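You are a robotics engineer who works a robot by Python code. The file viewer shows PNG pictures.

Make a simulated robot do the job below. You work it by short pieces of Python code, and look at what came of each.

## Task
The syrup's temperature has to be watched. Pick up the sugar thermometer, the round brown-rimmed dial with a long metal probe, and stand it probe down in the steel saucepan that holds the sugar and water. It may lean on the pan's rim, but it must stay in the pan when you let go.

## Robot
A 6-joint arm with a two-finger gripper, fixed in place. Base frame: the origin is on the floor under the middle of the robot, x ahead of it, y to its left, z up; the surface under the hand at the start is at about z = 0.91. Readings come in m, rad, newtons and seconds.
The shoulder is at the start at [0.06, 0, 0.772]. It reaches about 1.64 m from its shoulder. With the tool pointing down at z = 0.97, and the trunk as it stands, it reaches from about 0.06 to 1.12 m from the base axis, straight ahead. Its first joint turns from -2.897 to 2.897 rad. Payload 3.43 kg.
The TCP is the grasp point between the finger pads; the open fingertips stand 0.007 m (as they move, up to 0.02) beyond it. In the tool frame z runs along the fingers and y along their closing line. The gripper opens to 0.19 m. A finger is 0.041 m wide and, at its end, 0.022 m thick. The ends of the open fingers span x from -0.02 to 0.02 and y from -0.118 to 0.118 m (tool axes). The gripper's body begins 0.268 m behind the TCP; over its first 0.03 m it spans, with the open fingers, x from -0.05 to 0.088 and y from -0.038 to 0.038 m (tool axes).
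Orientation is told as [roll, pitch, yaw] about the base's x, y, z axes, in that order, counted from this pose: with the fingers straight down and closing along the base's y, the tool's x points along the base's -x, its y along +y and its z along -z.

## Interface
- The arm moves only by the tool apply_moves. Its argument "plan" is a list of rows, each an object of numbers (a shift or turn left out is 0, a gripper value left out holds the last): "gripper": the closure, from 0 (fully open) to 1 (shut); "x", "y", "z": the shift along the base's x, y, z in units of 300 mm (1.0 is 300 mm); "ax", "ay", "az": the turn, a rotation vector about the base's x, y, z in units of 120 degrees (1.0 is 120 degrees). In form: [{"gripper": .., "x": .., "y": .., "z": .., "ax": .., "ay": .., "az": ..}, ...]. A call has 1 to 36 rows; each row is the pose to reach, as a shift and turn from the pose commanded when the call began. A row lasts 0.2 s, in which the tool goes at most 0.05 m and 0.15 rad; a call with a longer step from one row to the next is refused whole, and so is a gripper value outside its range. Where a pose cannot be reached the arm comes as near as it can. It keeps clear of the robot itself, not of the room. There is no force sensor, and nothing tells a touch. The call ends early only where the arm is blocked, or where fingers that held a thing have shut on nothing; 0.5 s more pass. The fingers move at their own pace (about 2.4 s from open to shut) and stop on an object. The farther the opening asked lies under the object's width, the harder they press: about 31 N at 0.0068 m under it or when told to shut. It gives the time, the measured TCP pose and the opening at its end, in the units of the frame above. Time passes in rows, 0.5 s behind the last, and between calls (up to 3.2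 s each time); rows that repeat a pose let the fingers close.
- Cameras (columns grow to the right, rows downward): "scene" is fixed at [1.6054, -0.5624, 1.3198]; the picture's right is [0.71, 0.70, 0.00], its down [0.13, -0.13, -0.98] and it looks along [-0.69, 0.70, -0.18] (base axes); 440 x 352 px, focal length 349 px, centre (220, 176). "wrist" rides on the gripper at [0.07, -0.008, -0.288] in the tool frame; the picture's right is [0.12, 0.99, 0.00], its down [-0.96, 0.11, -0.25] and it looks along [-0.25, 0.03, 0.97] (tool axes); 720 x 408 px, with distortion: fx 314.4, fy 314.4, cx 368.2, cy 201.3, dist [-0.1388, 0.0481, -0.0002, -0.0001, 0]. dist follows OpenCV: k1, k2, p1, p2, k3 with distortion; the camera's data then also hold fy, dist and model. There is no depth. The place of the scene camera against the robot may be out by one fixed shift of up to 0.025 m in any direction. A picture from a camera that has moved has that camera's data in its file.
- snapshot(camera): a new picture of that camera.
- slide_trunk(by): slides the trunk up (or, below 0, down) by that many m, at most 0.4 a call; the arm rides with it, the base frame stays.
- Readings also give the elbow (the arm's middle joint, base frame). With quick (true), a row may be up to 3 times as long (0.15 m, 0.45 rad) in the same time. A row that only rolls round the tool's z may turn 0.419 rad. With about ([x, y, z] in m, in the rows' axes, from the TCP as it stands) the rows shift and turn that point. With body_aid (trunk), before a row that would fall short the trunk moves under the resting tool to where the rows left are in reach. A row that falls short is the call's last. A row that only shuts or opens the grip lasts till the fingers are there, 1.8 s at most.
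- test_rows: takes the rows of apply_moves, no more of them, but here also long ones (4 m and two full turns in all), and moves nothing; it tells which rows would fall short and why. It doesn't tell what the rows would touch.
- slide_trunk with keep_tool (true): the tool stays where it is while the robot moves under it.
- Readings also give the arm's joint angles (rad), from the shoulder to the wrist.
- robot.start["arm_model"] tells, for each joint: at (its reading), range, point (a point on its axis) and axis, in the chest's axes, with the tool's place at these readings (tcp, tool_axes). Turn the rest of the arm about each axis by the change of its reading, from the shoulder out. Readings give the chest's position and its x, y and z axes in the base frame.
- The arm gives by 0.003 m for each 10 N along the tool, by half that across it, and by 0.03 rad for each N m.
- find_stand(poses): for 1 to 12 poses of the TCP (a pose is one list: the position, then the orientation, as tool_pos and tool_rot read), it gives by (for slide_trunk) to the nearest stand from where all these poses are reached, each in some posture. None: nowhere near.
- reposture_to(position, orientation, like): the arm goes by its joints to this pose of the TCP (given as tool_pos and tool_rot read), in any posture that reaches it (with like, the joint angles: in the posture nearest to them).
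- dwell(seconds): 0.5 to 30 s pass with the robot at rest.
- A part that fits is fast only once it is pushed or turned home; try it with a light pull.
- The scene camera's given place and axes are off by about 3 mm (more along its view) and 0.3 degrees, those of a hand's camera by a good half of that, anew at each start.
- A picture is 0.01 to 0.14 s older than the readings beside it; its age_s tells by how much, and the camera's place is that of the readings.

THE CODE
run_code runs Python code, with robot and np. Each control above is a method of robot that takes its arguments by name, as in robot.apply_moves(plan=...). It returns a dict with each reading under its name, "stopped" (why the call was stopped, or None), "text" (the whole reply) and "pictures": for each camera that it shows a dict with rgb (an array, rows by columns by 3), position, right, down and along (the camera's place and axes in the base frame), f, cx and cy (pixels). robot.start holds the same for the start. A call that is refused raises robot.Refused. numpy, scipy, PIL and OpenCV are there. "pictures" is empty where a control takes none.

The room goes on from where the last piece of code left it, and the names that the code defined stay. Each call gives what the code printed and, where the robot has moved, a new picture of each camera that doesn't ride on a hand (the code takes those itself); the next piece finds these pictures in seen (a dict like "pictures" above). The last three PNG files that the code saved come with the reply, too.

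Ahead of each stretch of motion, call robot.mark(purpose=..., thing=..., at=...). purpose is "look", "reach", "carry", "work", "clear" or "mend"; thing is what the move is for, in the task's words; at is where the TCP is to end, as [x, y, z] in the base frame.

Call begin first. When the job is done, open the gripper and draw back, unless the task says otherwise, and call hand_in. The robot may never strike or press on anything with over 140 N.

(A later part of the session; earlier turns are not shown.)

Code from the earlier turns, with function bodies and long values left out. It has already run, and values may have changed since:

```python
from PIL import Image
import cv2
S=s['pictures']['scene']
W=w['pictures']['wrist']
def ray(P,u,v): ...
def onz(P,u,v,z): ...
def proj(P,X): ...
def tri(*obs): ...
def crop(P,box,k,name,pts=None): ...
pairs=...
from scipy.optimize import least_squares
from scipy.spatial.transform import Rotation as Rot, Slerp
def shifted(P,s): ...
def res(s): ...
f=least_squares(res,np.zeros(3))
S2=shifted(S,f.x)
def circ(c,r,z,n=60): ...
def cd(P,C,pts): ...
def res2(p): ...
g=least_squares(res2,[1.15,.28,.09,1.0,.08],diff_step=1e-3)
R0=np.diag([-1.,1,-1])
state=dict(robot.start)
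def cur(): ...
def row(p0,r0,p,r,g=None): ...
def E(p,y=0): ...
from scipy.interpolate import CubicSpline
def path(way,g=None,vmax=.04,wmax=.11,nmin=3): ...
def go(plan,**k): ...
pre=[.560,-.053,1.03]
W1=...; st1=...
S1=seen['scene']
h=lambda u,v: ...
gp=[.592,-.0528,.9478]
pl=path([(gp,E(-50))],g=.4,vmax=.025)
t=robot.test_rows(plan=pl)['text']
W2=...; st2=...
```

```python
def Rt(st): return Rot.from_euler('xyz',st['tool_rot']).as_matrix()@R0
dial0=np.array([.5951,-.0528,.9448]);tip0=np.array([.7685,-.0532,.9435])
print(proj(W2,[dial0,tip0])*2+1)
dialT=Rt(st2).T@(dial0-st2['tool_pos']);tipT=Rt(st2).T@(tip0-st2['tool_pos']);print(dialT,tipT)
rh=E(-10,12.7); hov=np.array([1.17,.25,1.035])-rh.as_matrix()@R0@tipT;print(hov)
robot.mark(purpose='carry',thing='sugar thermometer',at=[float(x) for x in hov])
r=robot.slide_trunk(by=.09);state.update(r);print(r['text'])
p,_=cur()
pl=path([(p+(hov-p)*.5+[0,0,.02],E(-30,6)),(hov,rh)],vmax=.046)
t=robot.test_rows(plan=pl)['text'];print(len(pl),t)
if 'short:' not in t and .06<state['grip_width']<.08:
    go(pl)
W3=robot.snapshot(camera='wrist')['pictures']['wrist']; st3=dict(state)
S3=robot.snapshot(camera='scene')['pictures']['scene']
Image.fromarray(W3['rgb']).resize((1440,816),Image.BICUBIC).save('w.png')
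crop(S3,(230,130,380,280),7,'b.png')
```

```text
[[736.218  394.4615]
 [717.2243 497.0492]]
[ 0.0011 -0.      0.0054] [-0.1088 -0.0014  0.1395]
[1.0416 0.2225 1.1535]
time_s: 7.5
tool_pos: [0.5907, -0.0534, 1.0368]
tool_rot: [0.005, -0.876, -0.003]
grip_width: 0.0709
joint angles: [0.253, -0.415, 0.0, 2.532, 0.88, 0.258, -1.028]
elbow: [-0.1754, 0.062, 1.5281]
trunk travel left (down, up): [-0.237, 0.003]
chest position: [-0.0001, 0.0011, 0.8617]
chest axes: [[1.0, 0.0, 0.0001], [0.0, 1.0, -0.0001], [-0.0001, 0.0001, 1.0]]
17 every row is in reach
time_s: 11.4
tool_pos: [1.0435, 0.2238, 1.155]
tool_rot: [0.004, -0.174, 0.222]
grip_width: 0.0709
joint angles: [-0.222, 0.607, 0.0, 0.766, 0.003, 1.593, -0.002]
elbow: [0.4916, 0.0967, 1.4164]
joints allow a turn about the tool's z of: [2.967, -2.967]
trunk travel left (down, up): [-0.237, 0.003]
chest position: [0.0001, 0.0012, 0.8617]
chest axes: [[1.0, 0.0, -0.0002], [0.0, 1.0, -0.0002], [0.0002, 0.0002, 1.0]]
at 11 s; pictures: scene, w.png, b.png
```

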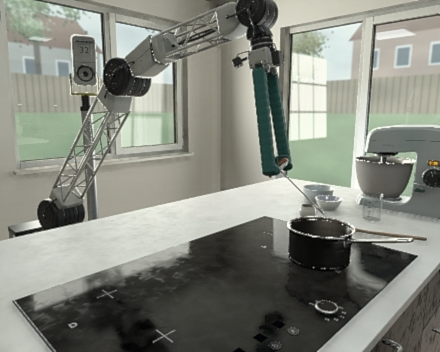

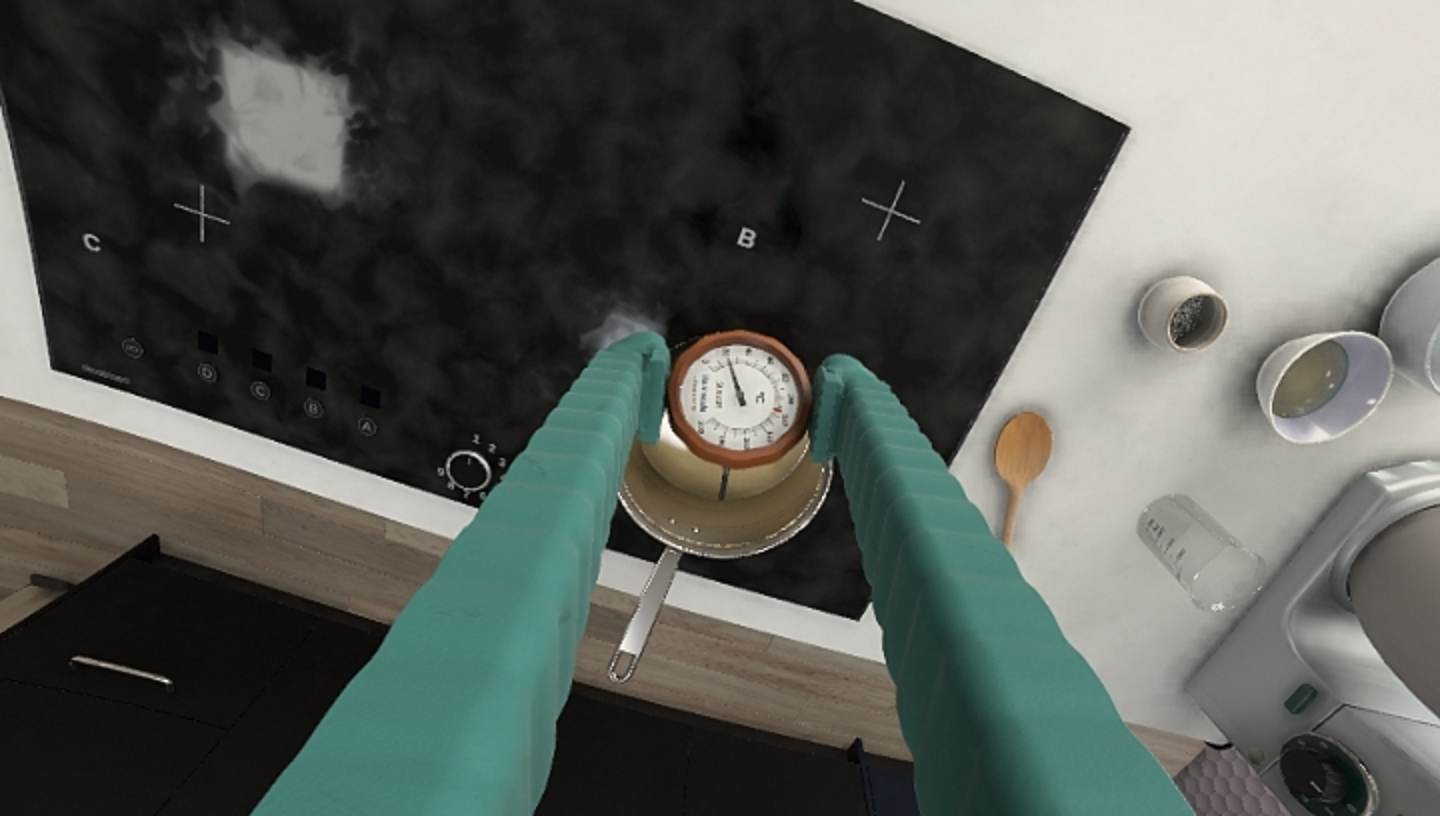

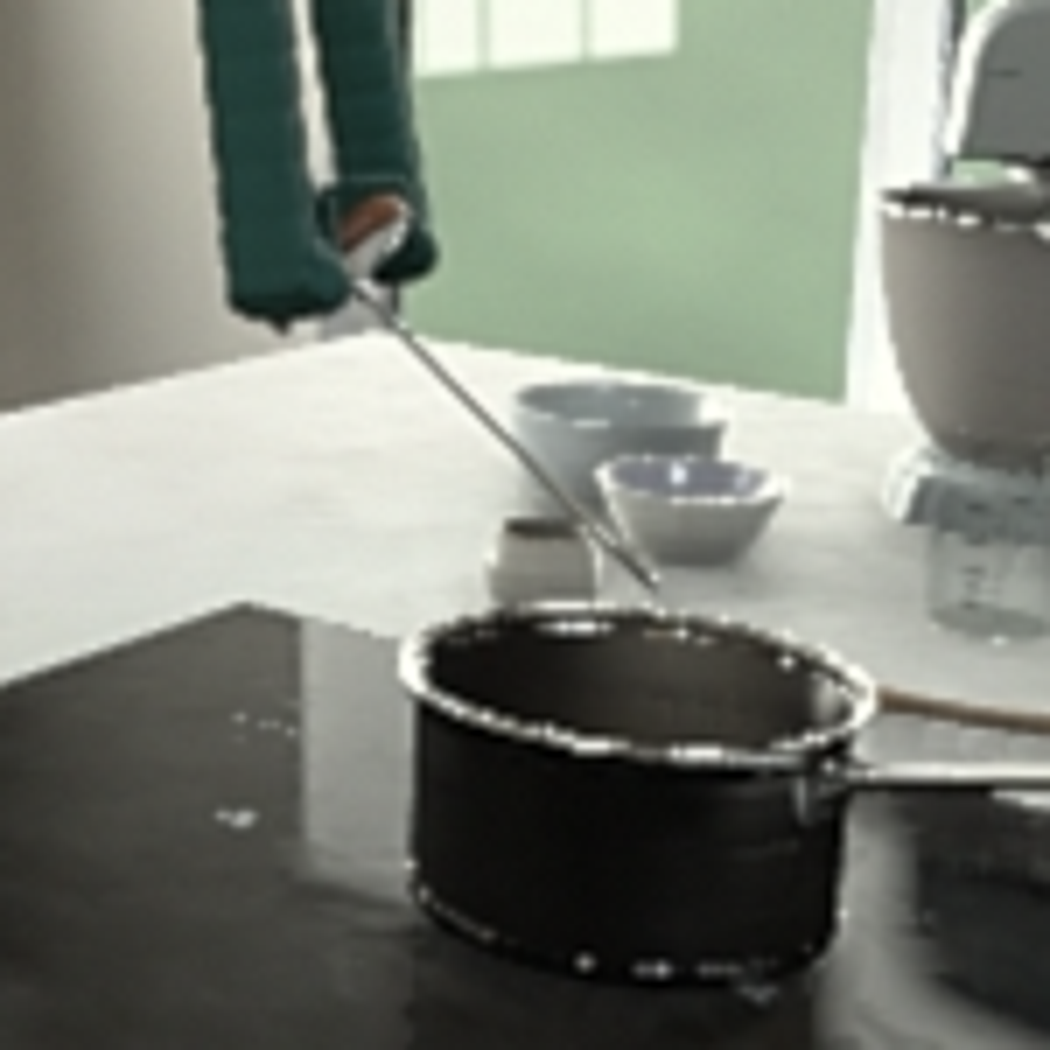

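```python
crop(W3,(295,155,430,290),9,'a.png')
a=W3['rgb'].astype(float)/255
crop(dict(rgb=(a**.45*255).astype(np.uint8)),(295,145,430,280),9,'b.png')
a=S3['rgb'].astype(float)/255
crop(dict(rgb=(a**.55*255).astype(np.uint8)),(275,200,375,290),12,'c.png')
print('crossC',tri((W,*pairs['crossC'][1]),(W3,*h(202,214))))
print('hobNR',tri((W,*pairs['hobNR'][1]),(W1,*h(1233,465.5)),(W3,*h(1131,127))))
print('crossB',tri((W1,*h(1036,493)),(W3,*h(891,210))))
```

```text
crossC (array([ 1.136 , -0.2371,  0.9167]), [np.float64(0.0005788133873886796), np.float64(0.0005788133873887704)])
hobNR (array([0.8177, 0.4697, 0.9111]), [np.float64(0.0021272306489130035), np.float64(0.0014955086790510476), np.float64(0.0009976493344696347)])
crossB (array([0.9465, 0.3161, 0.9125]), [np.float64(0.000565077829587102), np.float64(0.0005650778295872559)])
at 11 s; pictures: a.png, b.png, c.png
```

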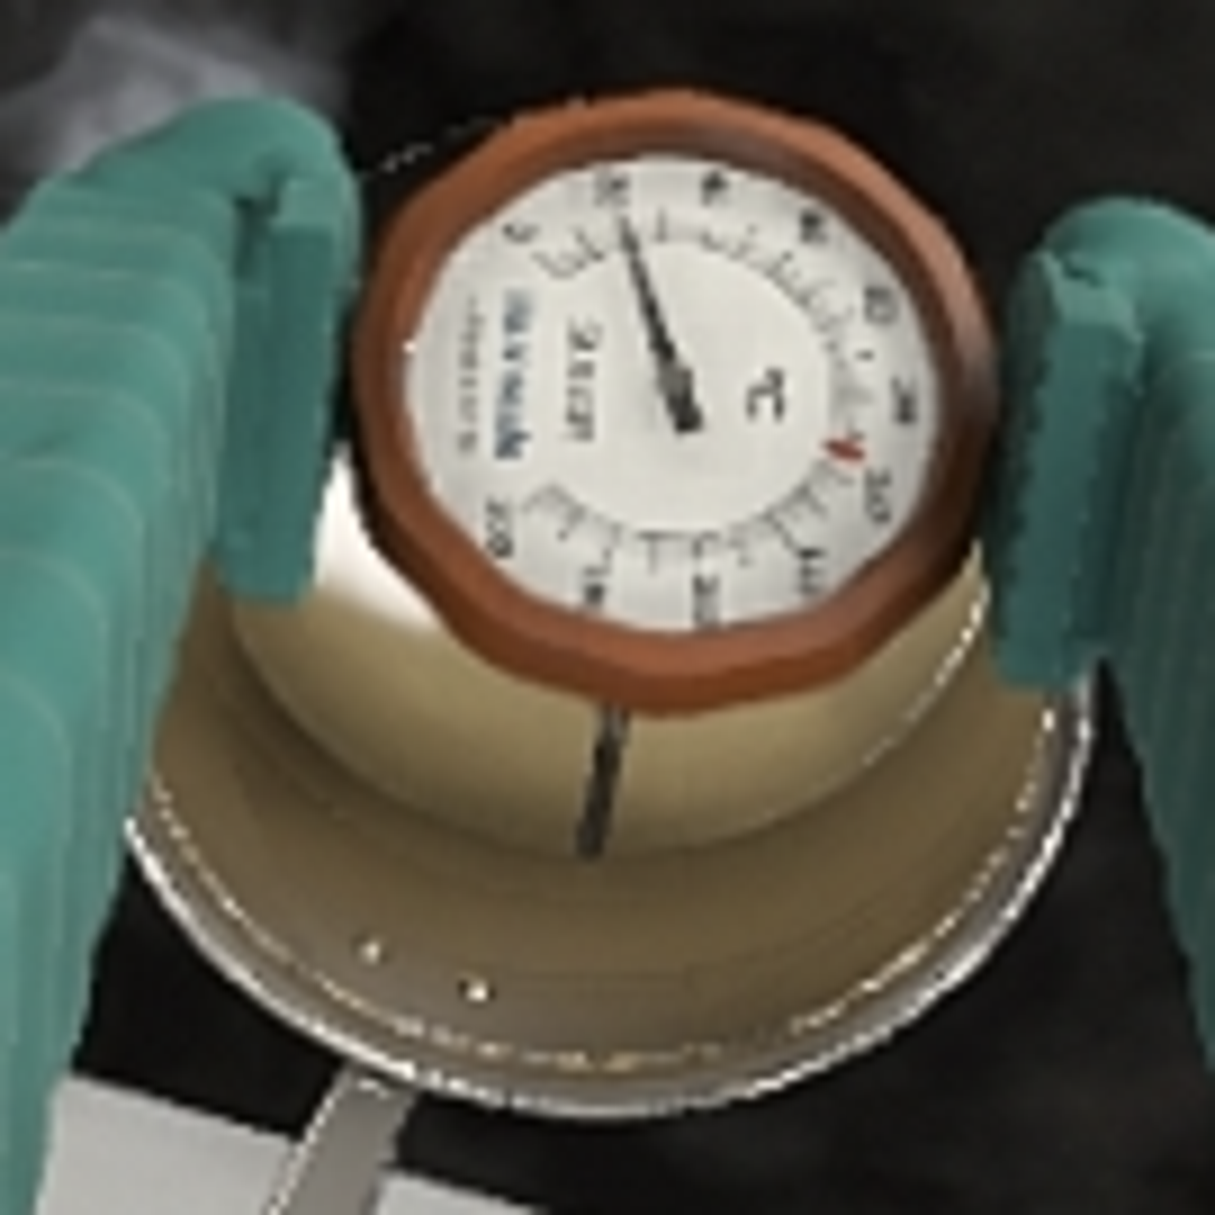

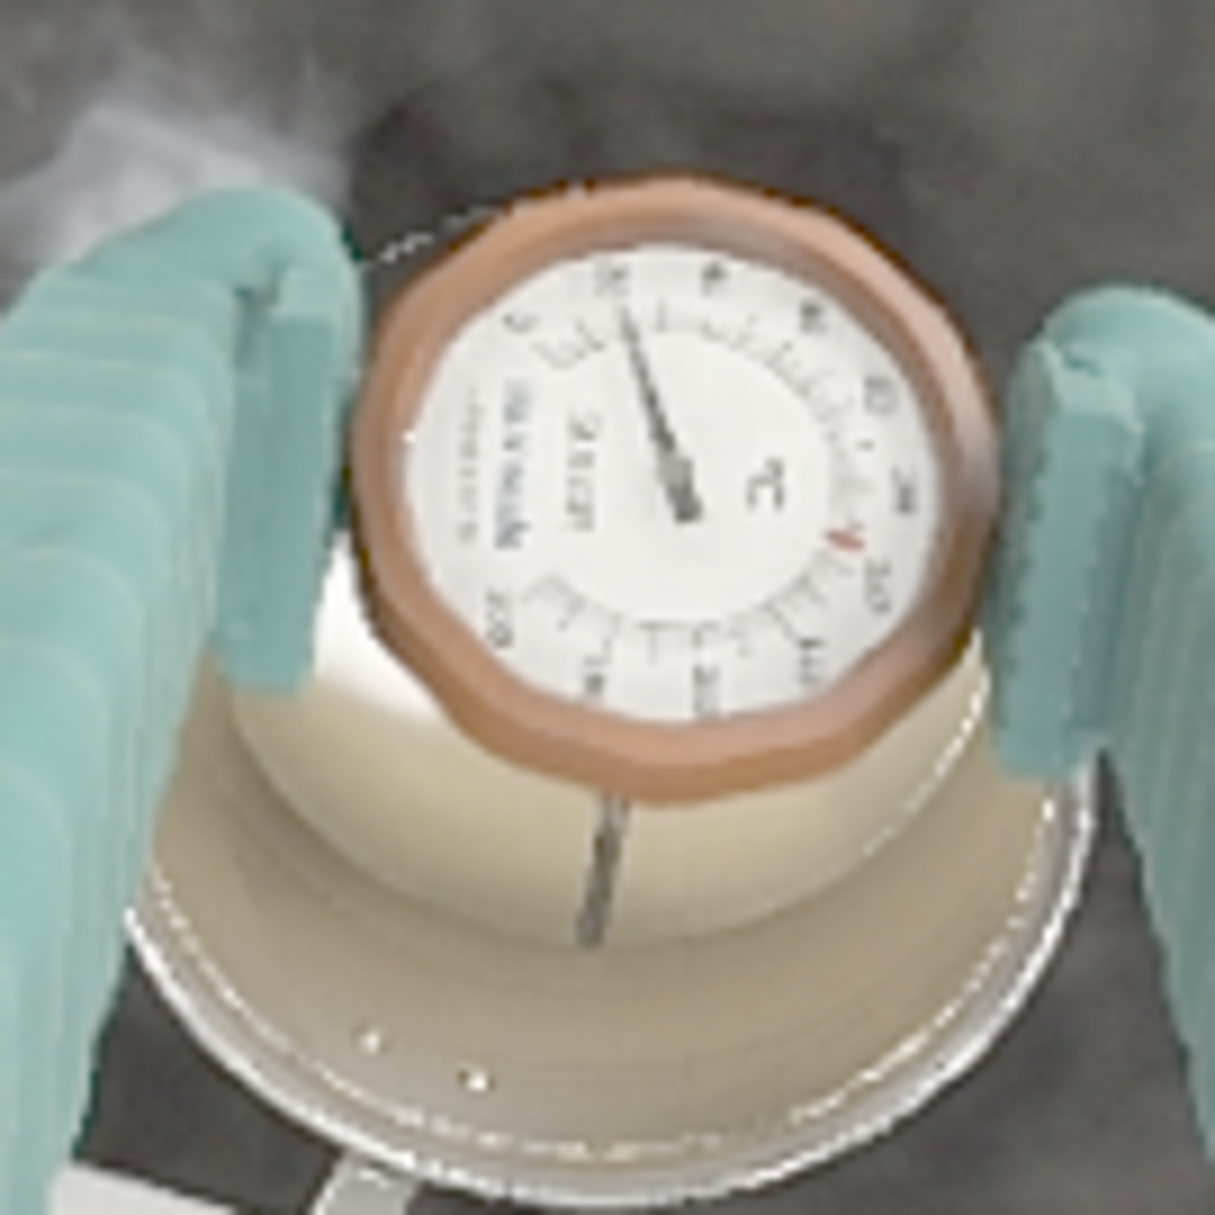

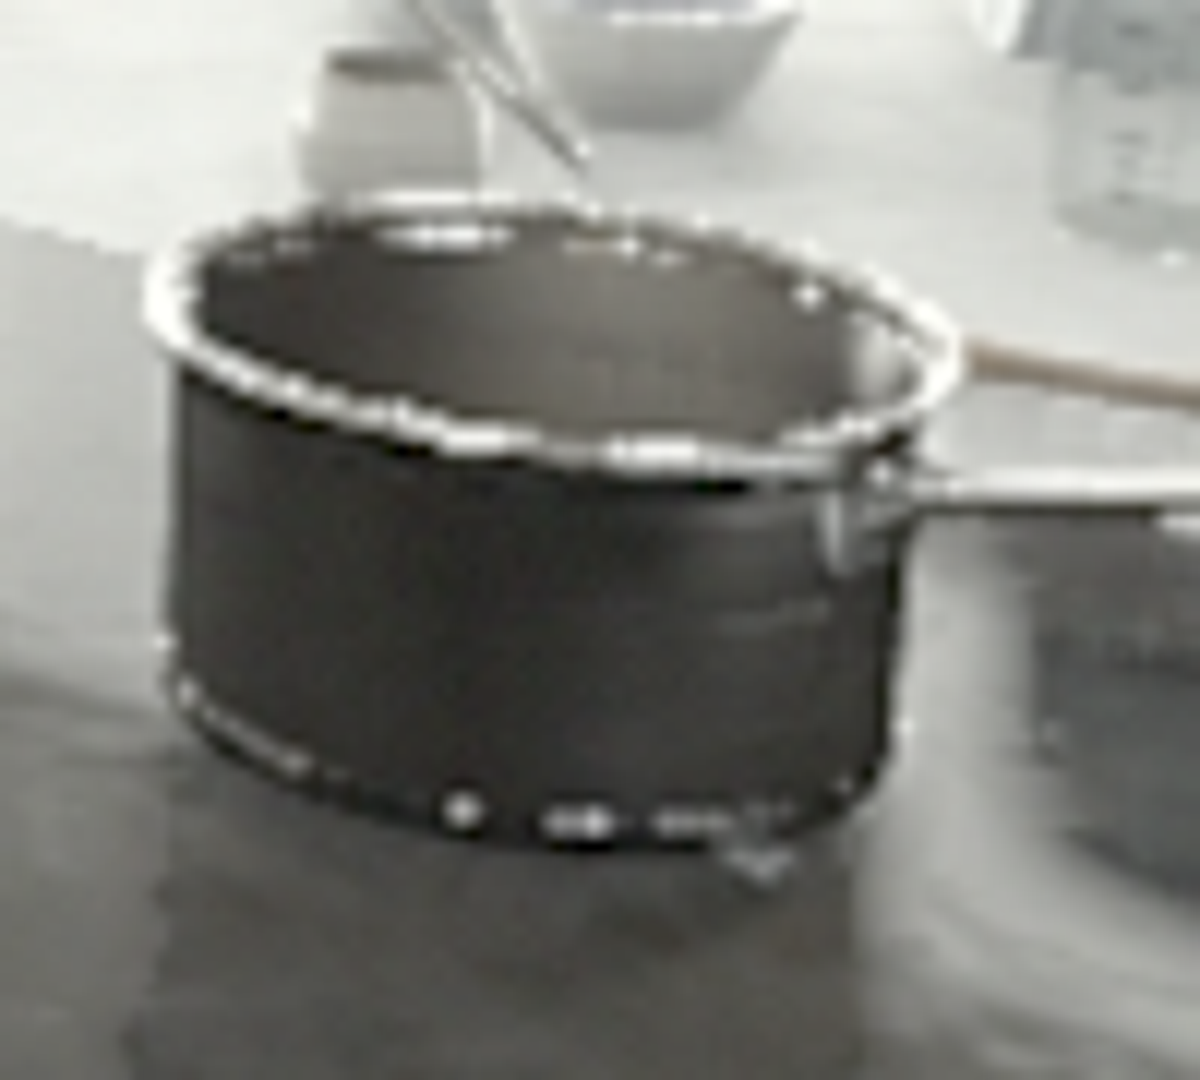

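```python
s3=lambda u,v:(u/3-.5,v/3-.5)
s7=lambda u,v:(230+u/7-.5,130+v/7-.5)
s12=lambda u,v:(275+u/12-.5,200+v/12-.5)
w9=lambda u,v:(295+u/9-.5,155+v/9-.5)
obs={
'hobNL':dict(S=pairs['hobNL'][0],W0=pairs['hobNL'][1],W1=h(372,364.5),W2=h(323,430)),
'hobNR':dict(S=s7(245,601),W0=pairs['hobNR'][1],W1=h(1233,465.5),W2=h(1278,534),W3=h(1131,127)),
'hobFR':dict(S=(275+1147/8-.5,200+445/8-.5),W3=h(859,620)),
'crossD':dict(S=pairs['crossD'][0],W0=pairs['crossD'][1]),
'crossC':dict(S=pairs['crossC'][0],W0=pairs['crossC'][1],W3=h(202,214)),
'crossB':dict(W1=h(1036,493),W2=h(1056,552),W3=h(891,210),S=s7(268,724)),
'D':dict(S=pairs['D'][0],W0=pairs['D'][1],W2=h(449,498)),
'C':dict(W0=h(594,758),W3=h(92,242)),
'B':dict(S=s7(238,818),W3=h(747,238)),
'stain':dict(W0=h(511,310),W1=h(100,169)),
'dial':dict(S=pairs['dial'][0],W0=pairs['dial'][1],W1=h(742.5,297.5),W2=w9(677,400)),
'tip':dict(S=pairs['tip'][0],W0=pairs['tip'][1],W1=h(725,417),W2=w9(590,856)),
'handle':dict(S=(275+1105/8-.5,200+318/8-.5),W3=h(617,683),W1=(400+32.5-.5,230+86.5-.5)),
}
names=list(obs); cams0=dict(S=S,W0=W,W1=W1,W2=W2,W3=W3); sts=dict(W0=robot.start,W1=st1,W2=st2,W3=st3)
rimW=[w9(*p) for p in [(124,828),(190,935),(290,1030),(450,1103),(600,1122),(750,1100),(880,1045),(1000,940),(1070,820),(1096,710)]]
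rimS=[s12(*p) for p in [(143,290),(965,352),(450,196),(640,468),(230,222),(710,218),(880,280),(230,385),(470,457),(900,430)]]
botS=[s12(*p) for p in [(600,855),(400,825),(250,775),(760,840),(860,805)]]
def pert(P,dp,dr):
    Q=dict(P);R=Rot.from_rotvec(dr).as_matrix();Q['position']=np.array(P['position'])+dp
    for k in('right','down','along'):Q[k]=R@P[k]
    return Q
def unpack(x):
    C={'S':pert(S,x[0:3],x[3:6])};T={}
    for i,k in enumerate(['W0','W1','W2','W3']):
        R=Rt(sts[k]);n=x[12+6*i:18+6*i];tp=np.array(sts[k]['tool_pos'])
        C[k]=pert(cams0[k],R@x[6:9]+n[:3]+np.cross(n[3:],cams0[k]['position']-tp),R@x[9:12]+n[3:])
        T[k]=(tp+n[:3],Rot.from_rotvec(n[3:]).as_matrix()@R)
    return C,T,x[36:42],x[42:].reshape(-1,3)
def cres(P,c,r,z,pts):
    out=[]
    q=proj(P,circ(c,r,z,360))
    for p in pts:
        i=np.argmin(np.linalg.norm(q-p,axis=1));t=q[(i+1)%360]-q[i-1];t/=np.linalg.norm(t)
        d=np.array(p)-q[i];out.append(t[0]*d[1]-t[1]*d[0])
    return np.array(out)
def resb(x):
    C,T,pan,X=unpack(x);r=[x[0:3]/.015,x[3:6]/.005,x[6:9]/.002,x[9:12]/.003]
    for i in range(4): r+=[x[12+6*i:15+6*i]/.001,x[15+6*i:18+6*i]/.003]
    for n,Xi in zip(names,X):
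        for k,uv in obs[n].items(): r.append((proj(C[k],Xi)[0]-uv)/(1.2 if n.startswith(('hob','hand')) else .5))
    r.append((X[:9,2]-pan[4])/.0007)
    p2,R2=T['W2'];p3,R3=T['W3'];tip3=p3+R3@R2.T@(X[names.index('tip')]-p2)
    r.append((proj(C['S'],tip3)[0]-s12(592,170))/.6)
    r+=[cres(C['W3'],pan[:2],pan[2],pan[3],rimW)/.5,cres(C['S'],pan[:2],pan[2]+.0007,pan[3],rimS)/.7,cres(C['S'],pan[:2],pan[5],pan[4],botS)/1.,[(pan[5]-.074)/.004]]
    return np.concatenate(r)
X0=[tri(*[((S2 if k=='S' else cams0[k]),*uv) for k,uv in obs[n].items()])[0] for n in names]
x0=np.r_[f.x*.7,np.zeros(33),1.168,.249,.086,1.0,.914,.075,np.ravel(X0)]
b=least_squares(resb,x0,x_scale=.001)
C,T,pan,X=unpack(b.x);sd=np.sqrt(np.diag(np.linalg.inv(b.jac.T@b.jac)))
print(b.cost,len(b.fun)-len(x0));print(b.x[:36].reshape(-1,6));print('pan',pan,sd[36:42])
for n,Xi in zip(names,X):print(n,Xi)
p2,R2=T['W2'];p3,R3=T['W3']
tipT=R2.T@(X[names.index('tip')]-p2);dialT=R2.T@(X[names.index('dial')]-p2);print(tipT,dialT,p3,p3+R3@tipT,p3+R3@dialT)
syr=[w9(*p) for p in [(232,610),(290,720),(400,810),(560,858),(750,830),(880,750),(965,630)]]
for r_ in (.074,.076,.078,.08):
    q=least_squares(lambda z:cres(C['W3'],pan[:2],r_,z[0],syr),[.94]);print(r_,q.x,q.fun)
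for uv in [s12(176,400),s12(168,620),s12(912,560),s12(897,720)]:
    o,d=ray(C['S'],*uv);d2=d[:2]/np.linalg.norm(d[:2]);v=pan[:2]-o[:2];print('wall',d2[0]*v[1]-d2[1]*v[0])
crop(W3,(295,155,430,290),9,'a.png',proj(C['W3'],np.vstack([circ(pan[:2],pan[2],pan[3],120),circ(pan[:2],.078,pan[4]+.005,120)])))
```

```text
14.361661561423302 72
[[-0.0063  0.0004 -0.0163 -0.003  -0.0033 -0.0009]
 [-0.0013 -0.0002  0.0007 -0.0018 -0.0005  0.0002]
 [-0.0002  0.0003 -0.0003  0.0008  0.0016 -0.0005]
 [ 0.0003  0.0007  0.0008 -0.0008 -0.0004 -0.001 ]
 [-0.0002 -0.0014 -0.0005 -0.0002 -0.0008  0.0016]
 [ 0.0001  0.0005  0.      0.0014  0.0001 -0.0007]]
pan [1.1669 0.2531 0.0869 1.0047 0.9137 0.0749] [0.0021 0.0025 0.0006 0.0018 0.0016 0.002 ]
hobNL [ 0.8169 -0.3895  0.9136]
hobNR [0.819  0.4701 0.9136]
hobFR [1.3485 0.4693 0.9136]
crossD [ 0.9331 -0.2371  0.9138]
crossC [ 1.1381 -0.2364  0.9137]
crossB [0.9485 0.3175 0.9139]
D [ 0.9914 -0.3371  0.9138]
C [ 1.1977 -0.3367  0.9136]
B [1.0091 0.2172 0.9137]
stain [ 0.5813 -0.4622  0.9118]
dial [ 0.5951 -0.0519  0.9476]
tip [ 0.7677 -0.0516  0.9463]
handle [1.3933 0.2334 1.034 ]
[-0.1108  0.0014  0.137 ] [-0.0015  0.0023  0.0035] [1.0436 0.2243 1.155 ] [1.1728 0.2555 1.0393] [1.0452 0.227  1.1519]
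0.074 [0.937] [ 0.5285  0.7218  0.4675  0.0131 -0.7072 -0.7152 -0.1977]
0.076 [0.933] [ 0.1102  0.6489  0.6419  0.2961 -0.523  -0.8056 -0.73  ]
0.078 [0.929] [-0.276   0.5886  0.8143  0.5694 -0.3415 -0.8808 -1.2232]
0.08 [0.9251] [-0.6317  0.5422  0.9854  0.8367 -0.1618 -0.9399 -1.6815]
wall -0.07974687231274485
wall -0.07965862125393497
wall 0.07802028119704307
wall 0.0773268437439753
at 11 s; pictures: a.png
```

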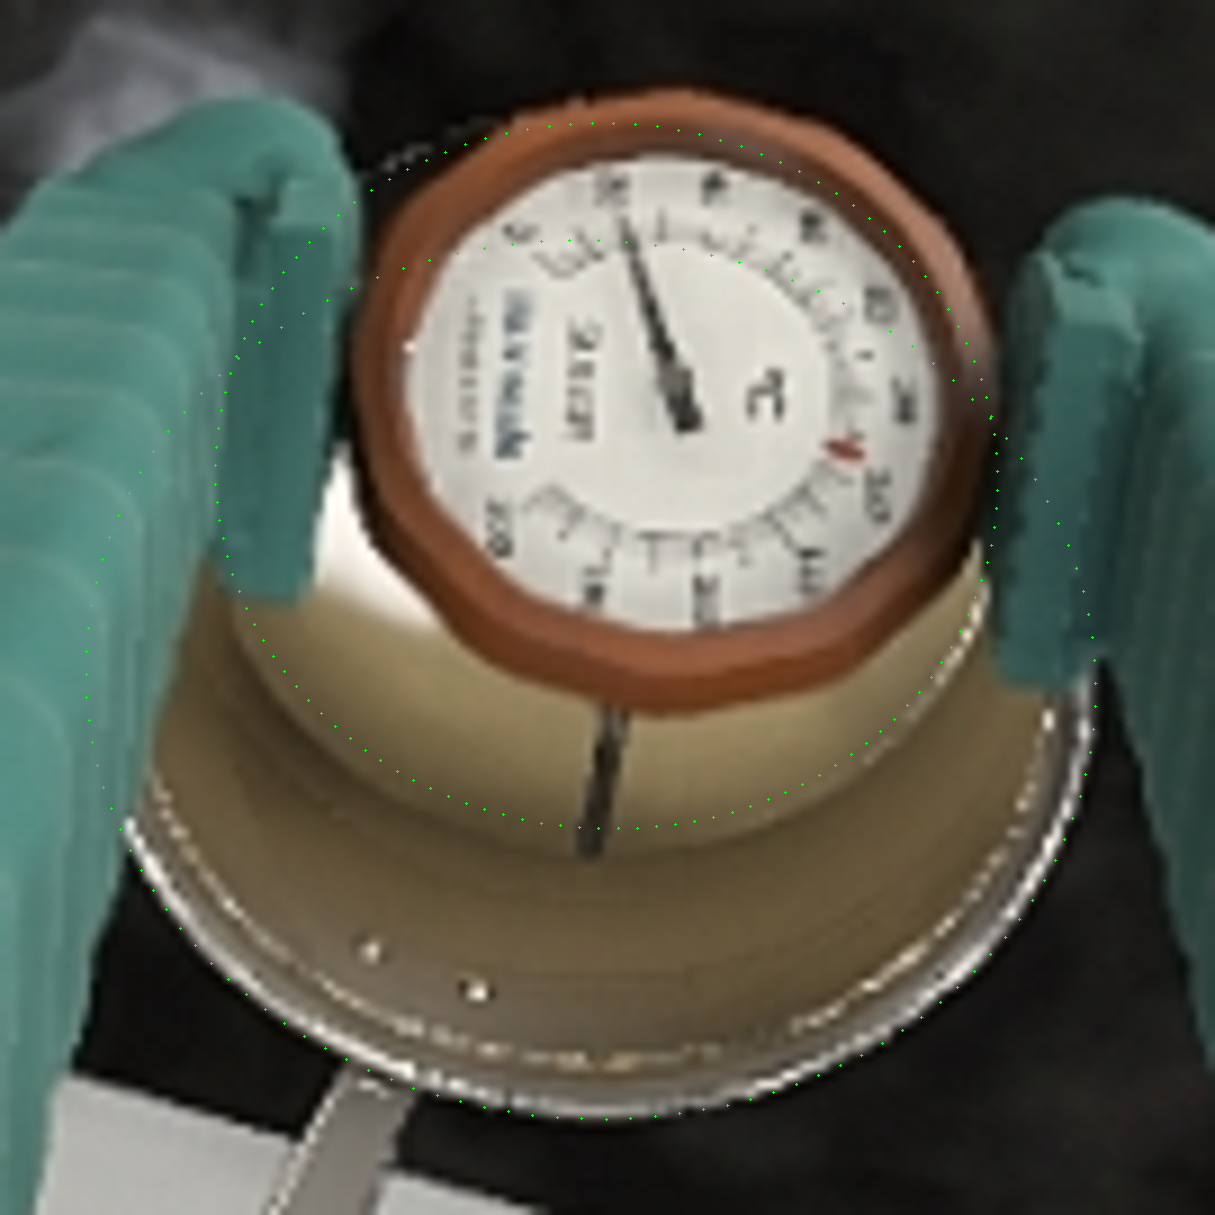

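```python
yaw=np.radians(12.7);u=np.array([np.cos(yaw),np.sin(yaw),0]);v=np.array([-np.sin(yaw),np.cos(yaw),0]);ez=np.array([0,0,1.])
pc=np.array([pan[0],pan[1],0])
tipgoal=pc+.071*u+.924*ez
dR=Rot.from_rotvec(v*np.radians(2.3))
goal=tipgoal-dR.as_matrix()@R3@tipT
p,r_=cur();goal=goal+(p-p3);print(goal)
pl=path([(goal,dR*r_)],vmax=.022)
t=robot.test_rows(plan=pl)['text'];print(len(pl),t)
if 'short:' not in t:
    robot.mark(purpose='carry',thing='sugar thermometer',at=[float(x) for x in goal])
    go(pl)
    W4=robot.snapshot(camera='wrist')['pictures']['wrist']; st4=dict(state)
    S4=robot.snapshot(camera='scene')['pictures']['scene']
    Image.fromarray(W4['rgb']).resize((1440,816),Image.BICUBIC).save('w.png')
    crop(W4,(280,145,460,325),7,'a.png')
    crop(S4,(265,185,365,285),12,'b.png')
```

```text
[1.1115 0.238  1.0449]
8 every row is in reach
time_s: 13.4
tool_pos: [1.1116, 0.2384, 1.0446]
tool_rot: [0.002, -0.138, 0.226]
grip_width: 0.0709
joint angles: [-0.222, 0.75, 0.0, 0.703, 0.002, 1.552, -0.003]
elbow: [0.5644, 0.1151, 1.3483]
joints allow a turn about the tool's z of: [2.967, -2.967]
trunk travel left (down, up): [-0.237, 0.003]
chest position: [0.0001, 0.0012, 0.8617]
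chest axes: [[1.0, 0.0, -0.0001], [0.0, 1.0, -0.0002], [0.0001, 0.0002, 1.0]]
at 13 s; pictures: scene, w.png, a.png, b.png
```

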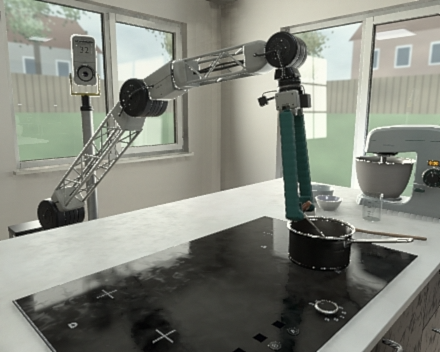

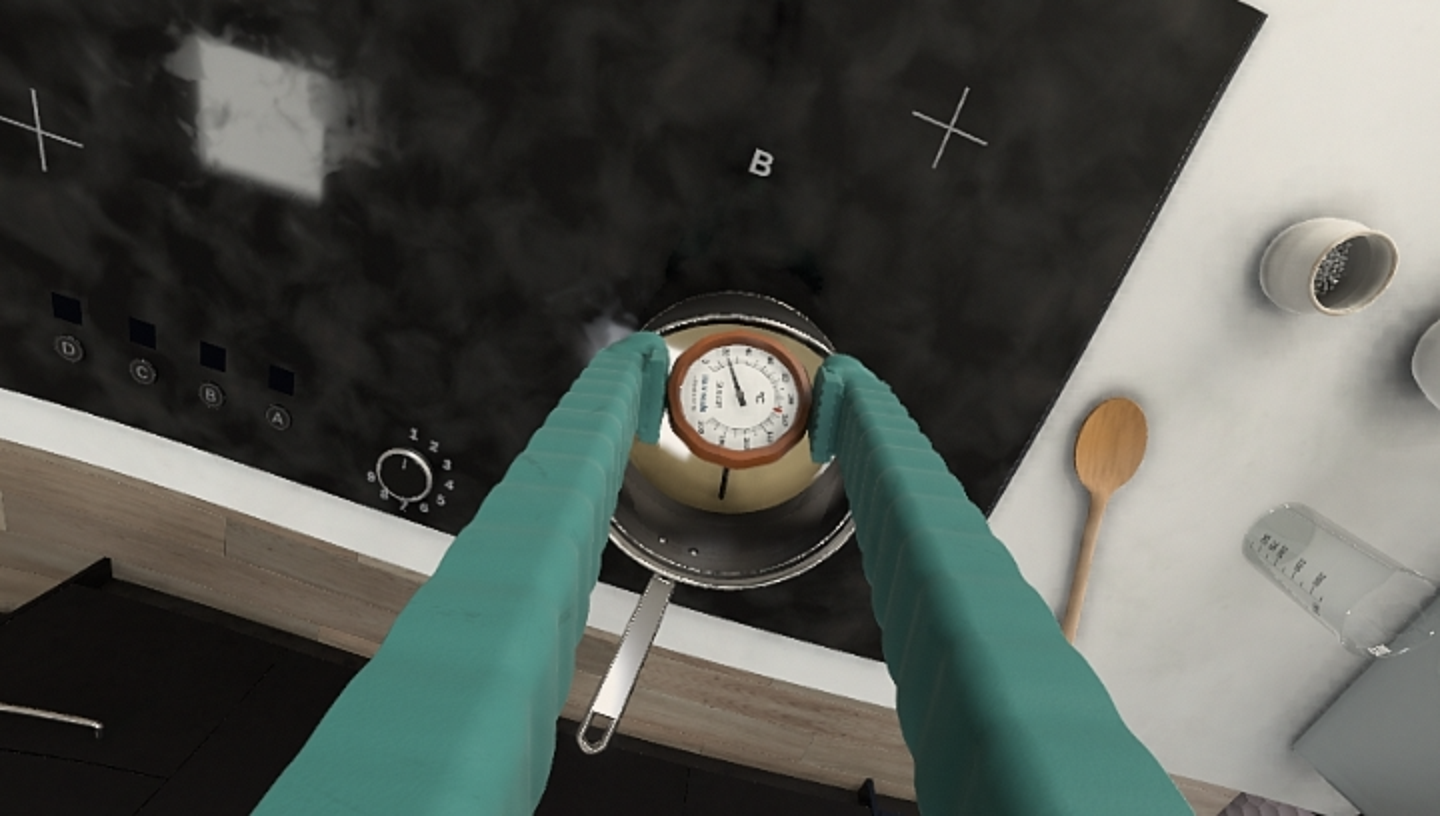

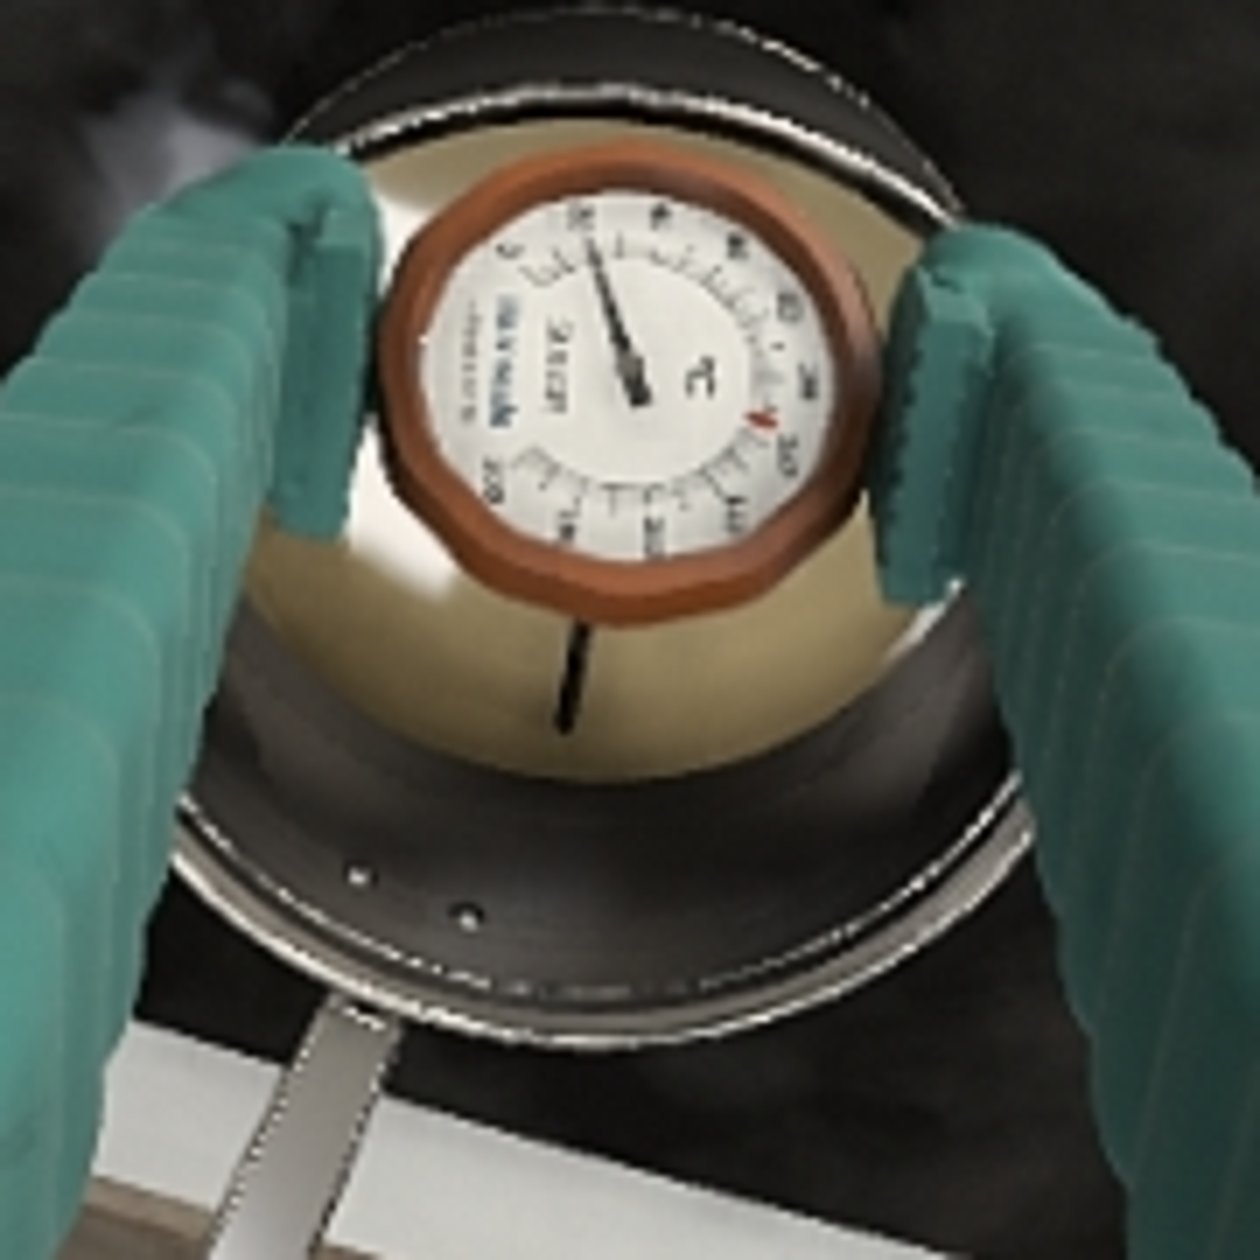

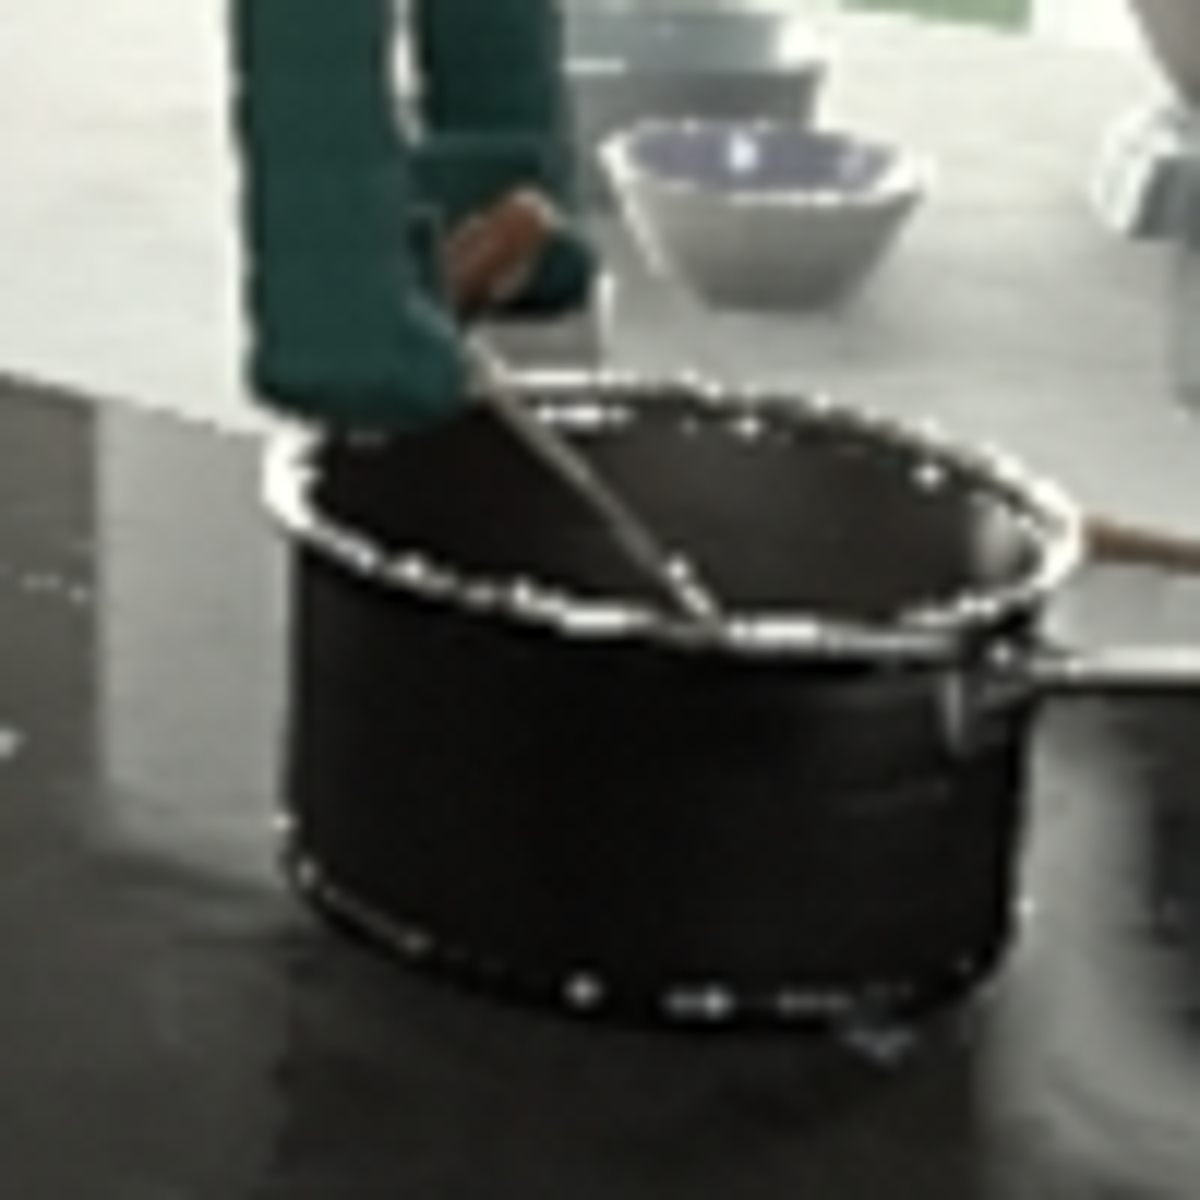

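```python
w7=lambda a,b_:(280+a/7-.5,145+b_/7-.5)
cams0['W4']=W4;sts['W4']=st4
obs['crossC']['W4']=h(39,130);obs['crossB']['W4']=h(950.5,128);obs['B']['W4']=h(762,163);obs['hobNR']['W4']=h(1268,14);obs['handle']['W4']=h(589,754)
obs['riv1']=dict(W3=w9(372,950),W4=w7(359,875));obs['riv2']=dict(W3=w9(478,990),W4=w7(467,918))
obs['sq1']=dict(W3=h(208,342.5),W4=h(66.5,308),W0=h(664,799));obs['sq4']=dict(W3=h(370,396.5),W4=h(281.5,379),W0=h(776,808),S=s3(835,972))
names=list(obs)
rimW4=[w7(*p) for p in [(170,858),(270,950),(420,1025),(600,1052),(760,1028),(900,960),(1030,842),(345,138),(470,93),(600,80),(750,103),(860,150),(950,215)]]
inW4=[w7(*p) for p in [(360,163),(470,130),(600,119),(750,143),(860,195),(920,238)]]
syr4=[w7(*p) for p in [(248,595),(330,690),(450,757),(600,783),(750,752),(870,680),(950,600)]]
WK=['W0','W1','W2','W3','W4']
def unpack(x):
    C={'S':pert(S,x[0:3],x[3:6])};T={}
    for i,k in enumerate(WK):
        R=Rt(sts[k]);n=x[12+6*i:18+6*i];tp=np.array(sts[k]['tool_pos'])
        C[k]=pert(cams0[k],R@x[6:9]+n[:3]+np.cross(n[3:],cams0[k]['position']-tp),R@x[9:12]+n[3:])
        T[k]=(tp+n[:3],Rot.from_rotvec(n[3:]).as_matrix()@R)
    return C,T,x[42:50],x[50:].reshape(-1,3)
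def resb(x):
    C,T,pan,X=unpack(x);r=[x[0:3]/.015,x[3:6]/.005,x[6:9]/.002,x[9:12]/.003]
    for i in range(5): r+=[x[12+6*i:15+6*i]/.001,x[15+6*i:18+6*i]/.003]
    for n,Xi in zip(names,X):
        for k,uv in obs[n].items(): r.append((proj(C[k],Xi)[0]-uv)/(1.2 if n.startswith(('hob','hand')) else .5))
    r.append((X[[0,1,2,3,4,5,6,7,8,-1,-2],2]-pan[4])/.0007)
    p2,R2=T['W2'];p3,R3=T['W3'];tip3=p3+R3@R2.T@(X[names.index('tip')]-p2)
    r.append((proj(C['S'],tip3)[0]-s12(592,170))/.6)
    r+=[cres(C['W3'],pan[:2],pan[2],pan[3],rimW)/.5,cres(C['W4'],pan[:2],pan[2],pan[3],rimW4)/.5,cres(C['S'],pan[:2],pan[2]+.0007,pan[3],rimS)/.7,cres(C['S'],pan[:2],pan[5],pan[4],botS)/1.,[(pan[5]-.074)/.004],
        cres(C['W3'],pan[:2],pan[6],pan[7],syr)/.7,cres(C['W4'],pan[:2],pan[6],pan[7],syr4)/.5]
    return np.concatenate(r)
X0=[tri(*[((C['S'] if k=='S' else cams0[k]),*uv) for k,uv in obs[n].items()])[0] for n in names]
x0=np.r_[b.x[:36],np.zeros(6),pan[:6],.075,.935,np.ravel(X0)]
b2=least_squares(resb,x0,x_scale=.001)
C,T,pan,X=unpack(b2.x);sd=np.sqrt(np.diag(np.linalg.inv(b2.jac.T@b2.jac)))
print(b2.cost,len(b2.fun)-len(x0));print(b2.x[:42].reshape(-1,6));print('pan',pan,sd[42:50])
pc=np.array([pan[0],pan[1],0]);loc=lambda P:np.array([(P-pc)@u,(P-pc)@v,P[2]])
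p2,R2=T['W2'];p4,R4=T['W4']
tipT=R2.T@(X[names.index('tip')]-p2);dialT=R2.T@(X[names.index('dial')]-p2)
tip4=p4+R4@tipT;dial4=p4+R4@dialT;ax=(tip4-dial4);L=np.linalg.norm(ax);ax/=L;dn=np.cross(v,ax)
print('tip',loc(tip4),'dial',loc(dial4),L,'edge',loc(dial4+.036*dn+.005*ax),loc(dial4+.036*dn-.005*ax),'tcp',loc(p4))
for n in('riv1','riv2'):q=X[names.index(n)];print(n,np.linalg.norm((q-pc)[:2]),q[2])
print([np.linalg.norm((onz(C['W4'],*p,pan[3]-.004)-pc)[:2]).round(4) for p in inW4])
A=np.hstack([cv2.resize(P['rgb'][228:262,345:379],None,fx=14,fy=14,interpolation=cv2.INTER_CUBIC) for P in (W2,W3,W4)]);Image.fromarray(A).save('a.png')
```

```text
27.91779915894532 119
[[-0.0077 -0.0003 -0.0178 -0.002  -0.0026 -0.0023]
 [-0.0017 -0.0001  0.0007 -0.0021  0.0002  0.0002]
 [-0.0002  0.0002 -0.0002  0.0008  0.0014 -0.0005]
 [ 0.0003  0.0007  0.0009 -0.0008 -0.0006 -0.0013]
 [-0.0002 -0.0014 -0.0004 -0.0003 -0.001   0.0013]
 [ 0.0003  0.0002  0.0002  0.0015 -0.0001 -0.001 ]
 [-0.0002  0.0003 -0.0003  0.0002  0.002   0.0008]]
pan [1.1666 0.2524 0.0873 1.0046 0.9138 0.0751 0.0766 0.9332] [0.0017 0.0023 0.0004 0.0016 0.0014 0.0019 0.0013 0.0031]
tip [0.0715 0.0014 0.9234] dial [-0.0547  0.0013  1.041 ] 0.1724808556270361 edge [-0.0755  0.0013  1.0113] [-0.0829  0.0013  1.0181] tcp [-0.0568 -0.0012  1.0443]
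riv1 0.08151682902360781 0.977893153203163
riv2 0.19604721882104822 0.8189777146493423
[np.float64(0.0814), np.float64(0.081), np.float64(0.0809), np.float64(0.0811), np.float64(0.0807), np.float64(0.0806)]
at 13 s; pictures: a.png
```

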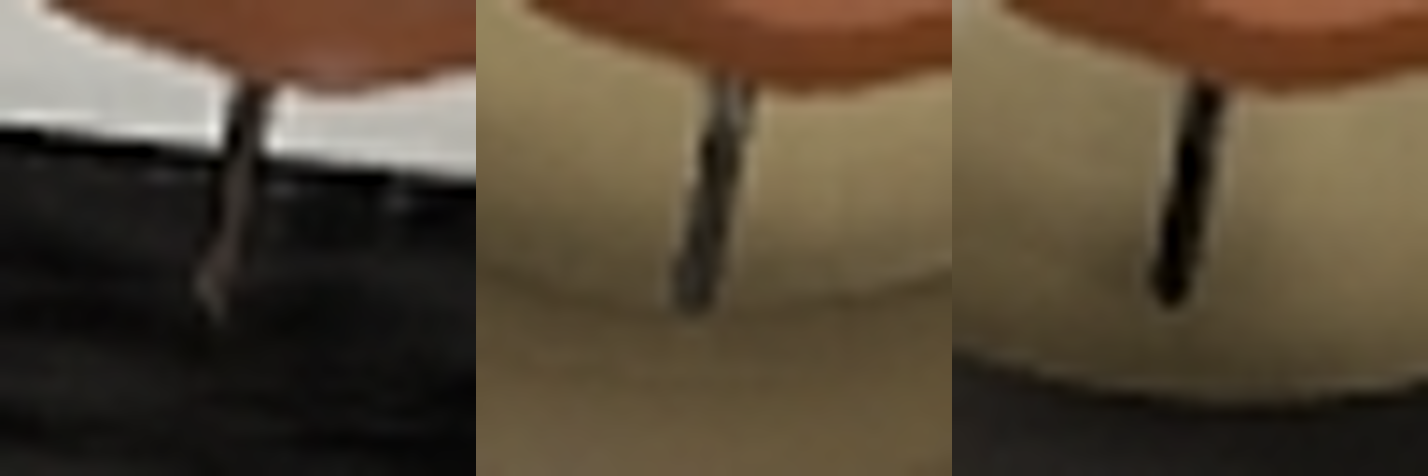

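```python
dR=Rot.from_rotvec(v*np.radians(-1.7))
goal=(tip4+.0035*u-.0045*ez-.001*v)-dR.as_matrix()@R4@tipT
p,r_=cur();goal=goal+(p-p4);print(goal-p)
pl=path([(goal,dR*r_)],vmax=.004)
robot.mark(purpose='carry',thing='sugar thermometer',at=[float(x) for x in goal])
go(pl)
W5=robot.snapshot(camera='wrist')['pictures']['wrist']; st5=dict(state)
S5=robot.snapshot(camera='scene')['pictures']['scene']
crop(W5,(280,145,460,325),7,'a.png')
crop(S5,(265,185,365,285),12,'b.png')
A=np.hstack([cv2.resize(P['rgb'][228:262,345:379],None,fx=14,fy=14,interpolation=cv2.INTER_CUBIC) for P in (W3,W4,W5)]);Image.fromarray(A).save('c.png')
```

```text
[ 0.0002 -0.001  -0.0084]
time_s: 14.2
tool_pos: [1.1097, 0.2351, 1.0369]
tool_rot: [0.001, -0.162, 0.226]
grip_width: 0.0709
joint angles: [-0.222, 0.719, 0.0, 0.78, 0.0, 1.48, -0.005]
elbow: [0.5496, 0.1111, 1.3605]
joints allow a turn about the tool's z of: [2.967, -2.967]
trunk travel left (down, up): [-0.237, 0.003]
chest position: [-0.0002, 0.0011, 0.8618]
chest axes: [[1.0, 0.0001, 0.0003], [-0.0001, 1.0, -0.0001], [-0.0003, 0.0001, 1.0]]
at 14 s; pictures: scene, a.png, b.png, c.png
```

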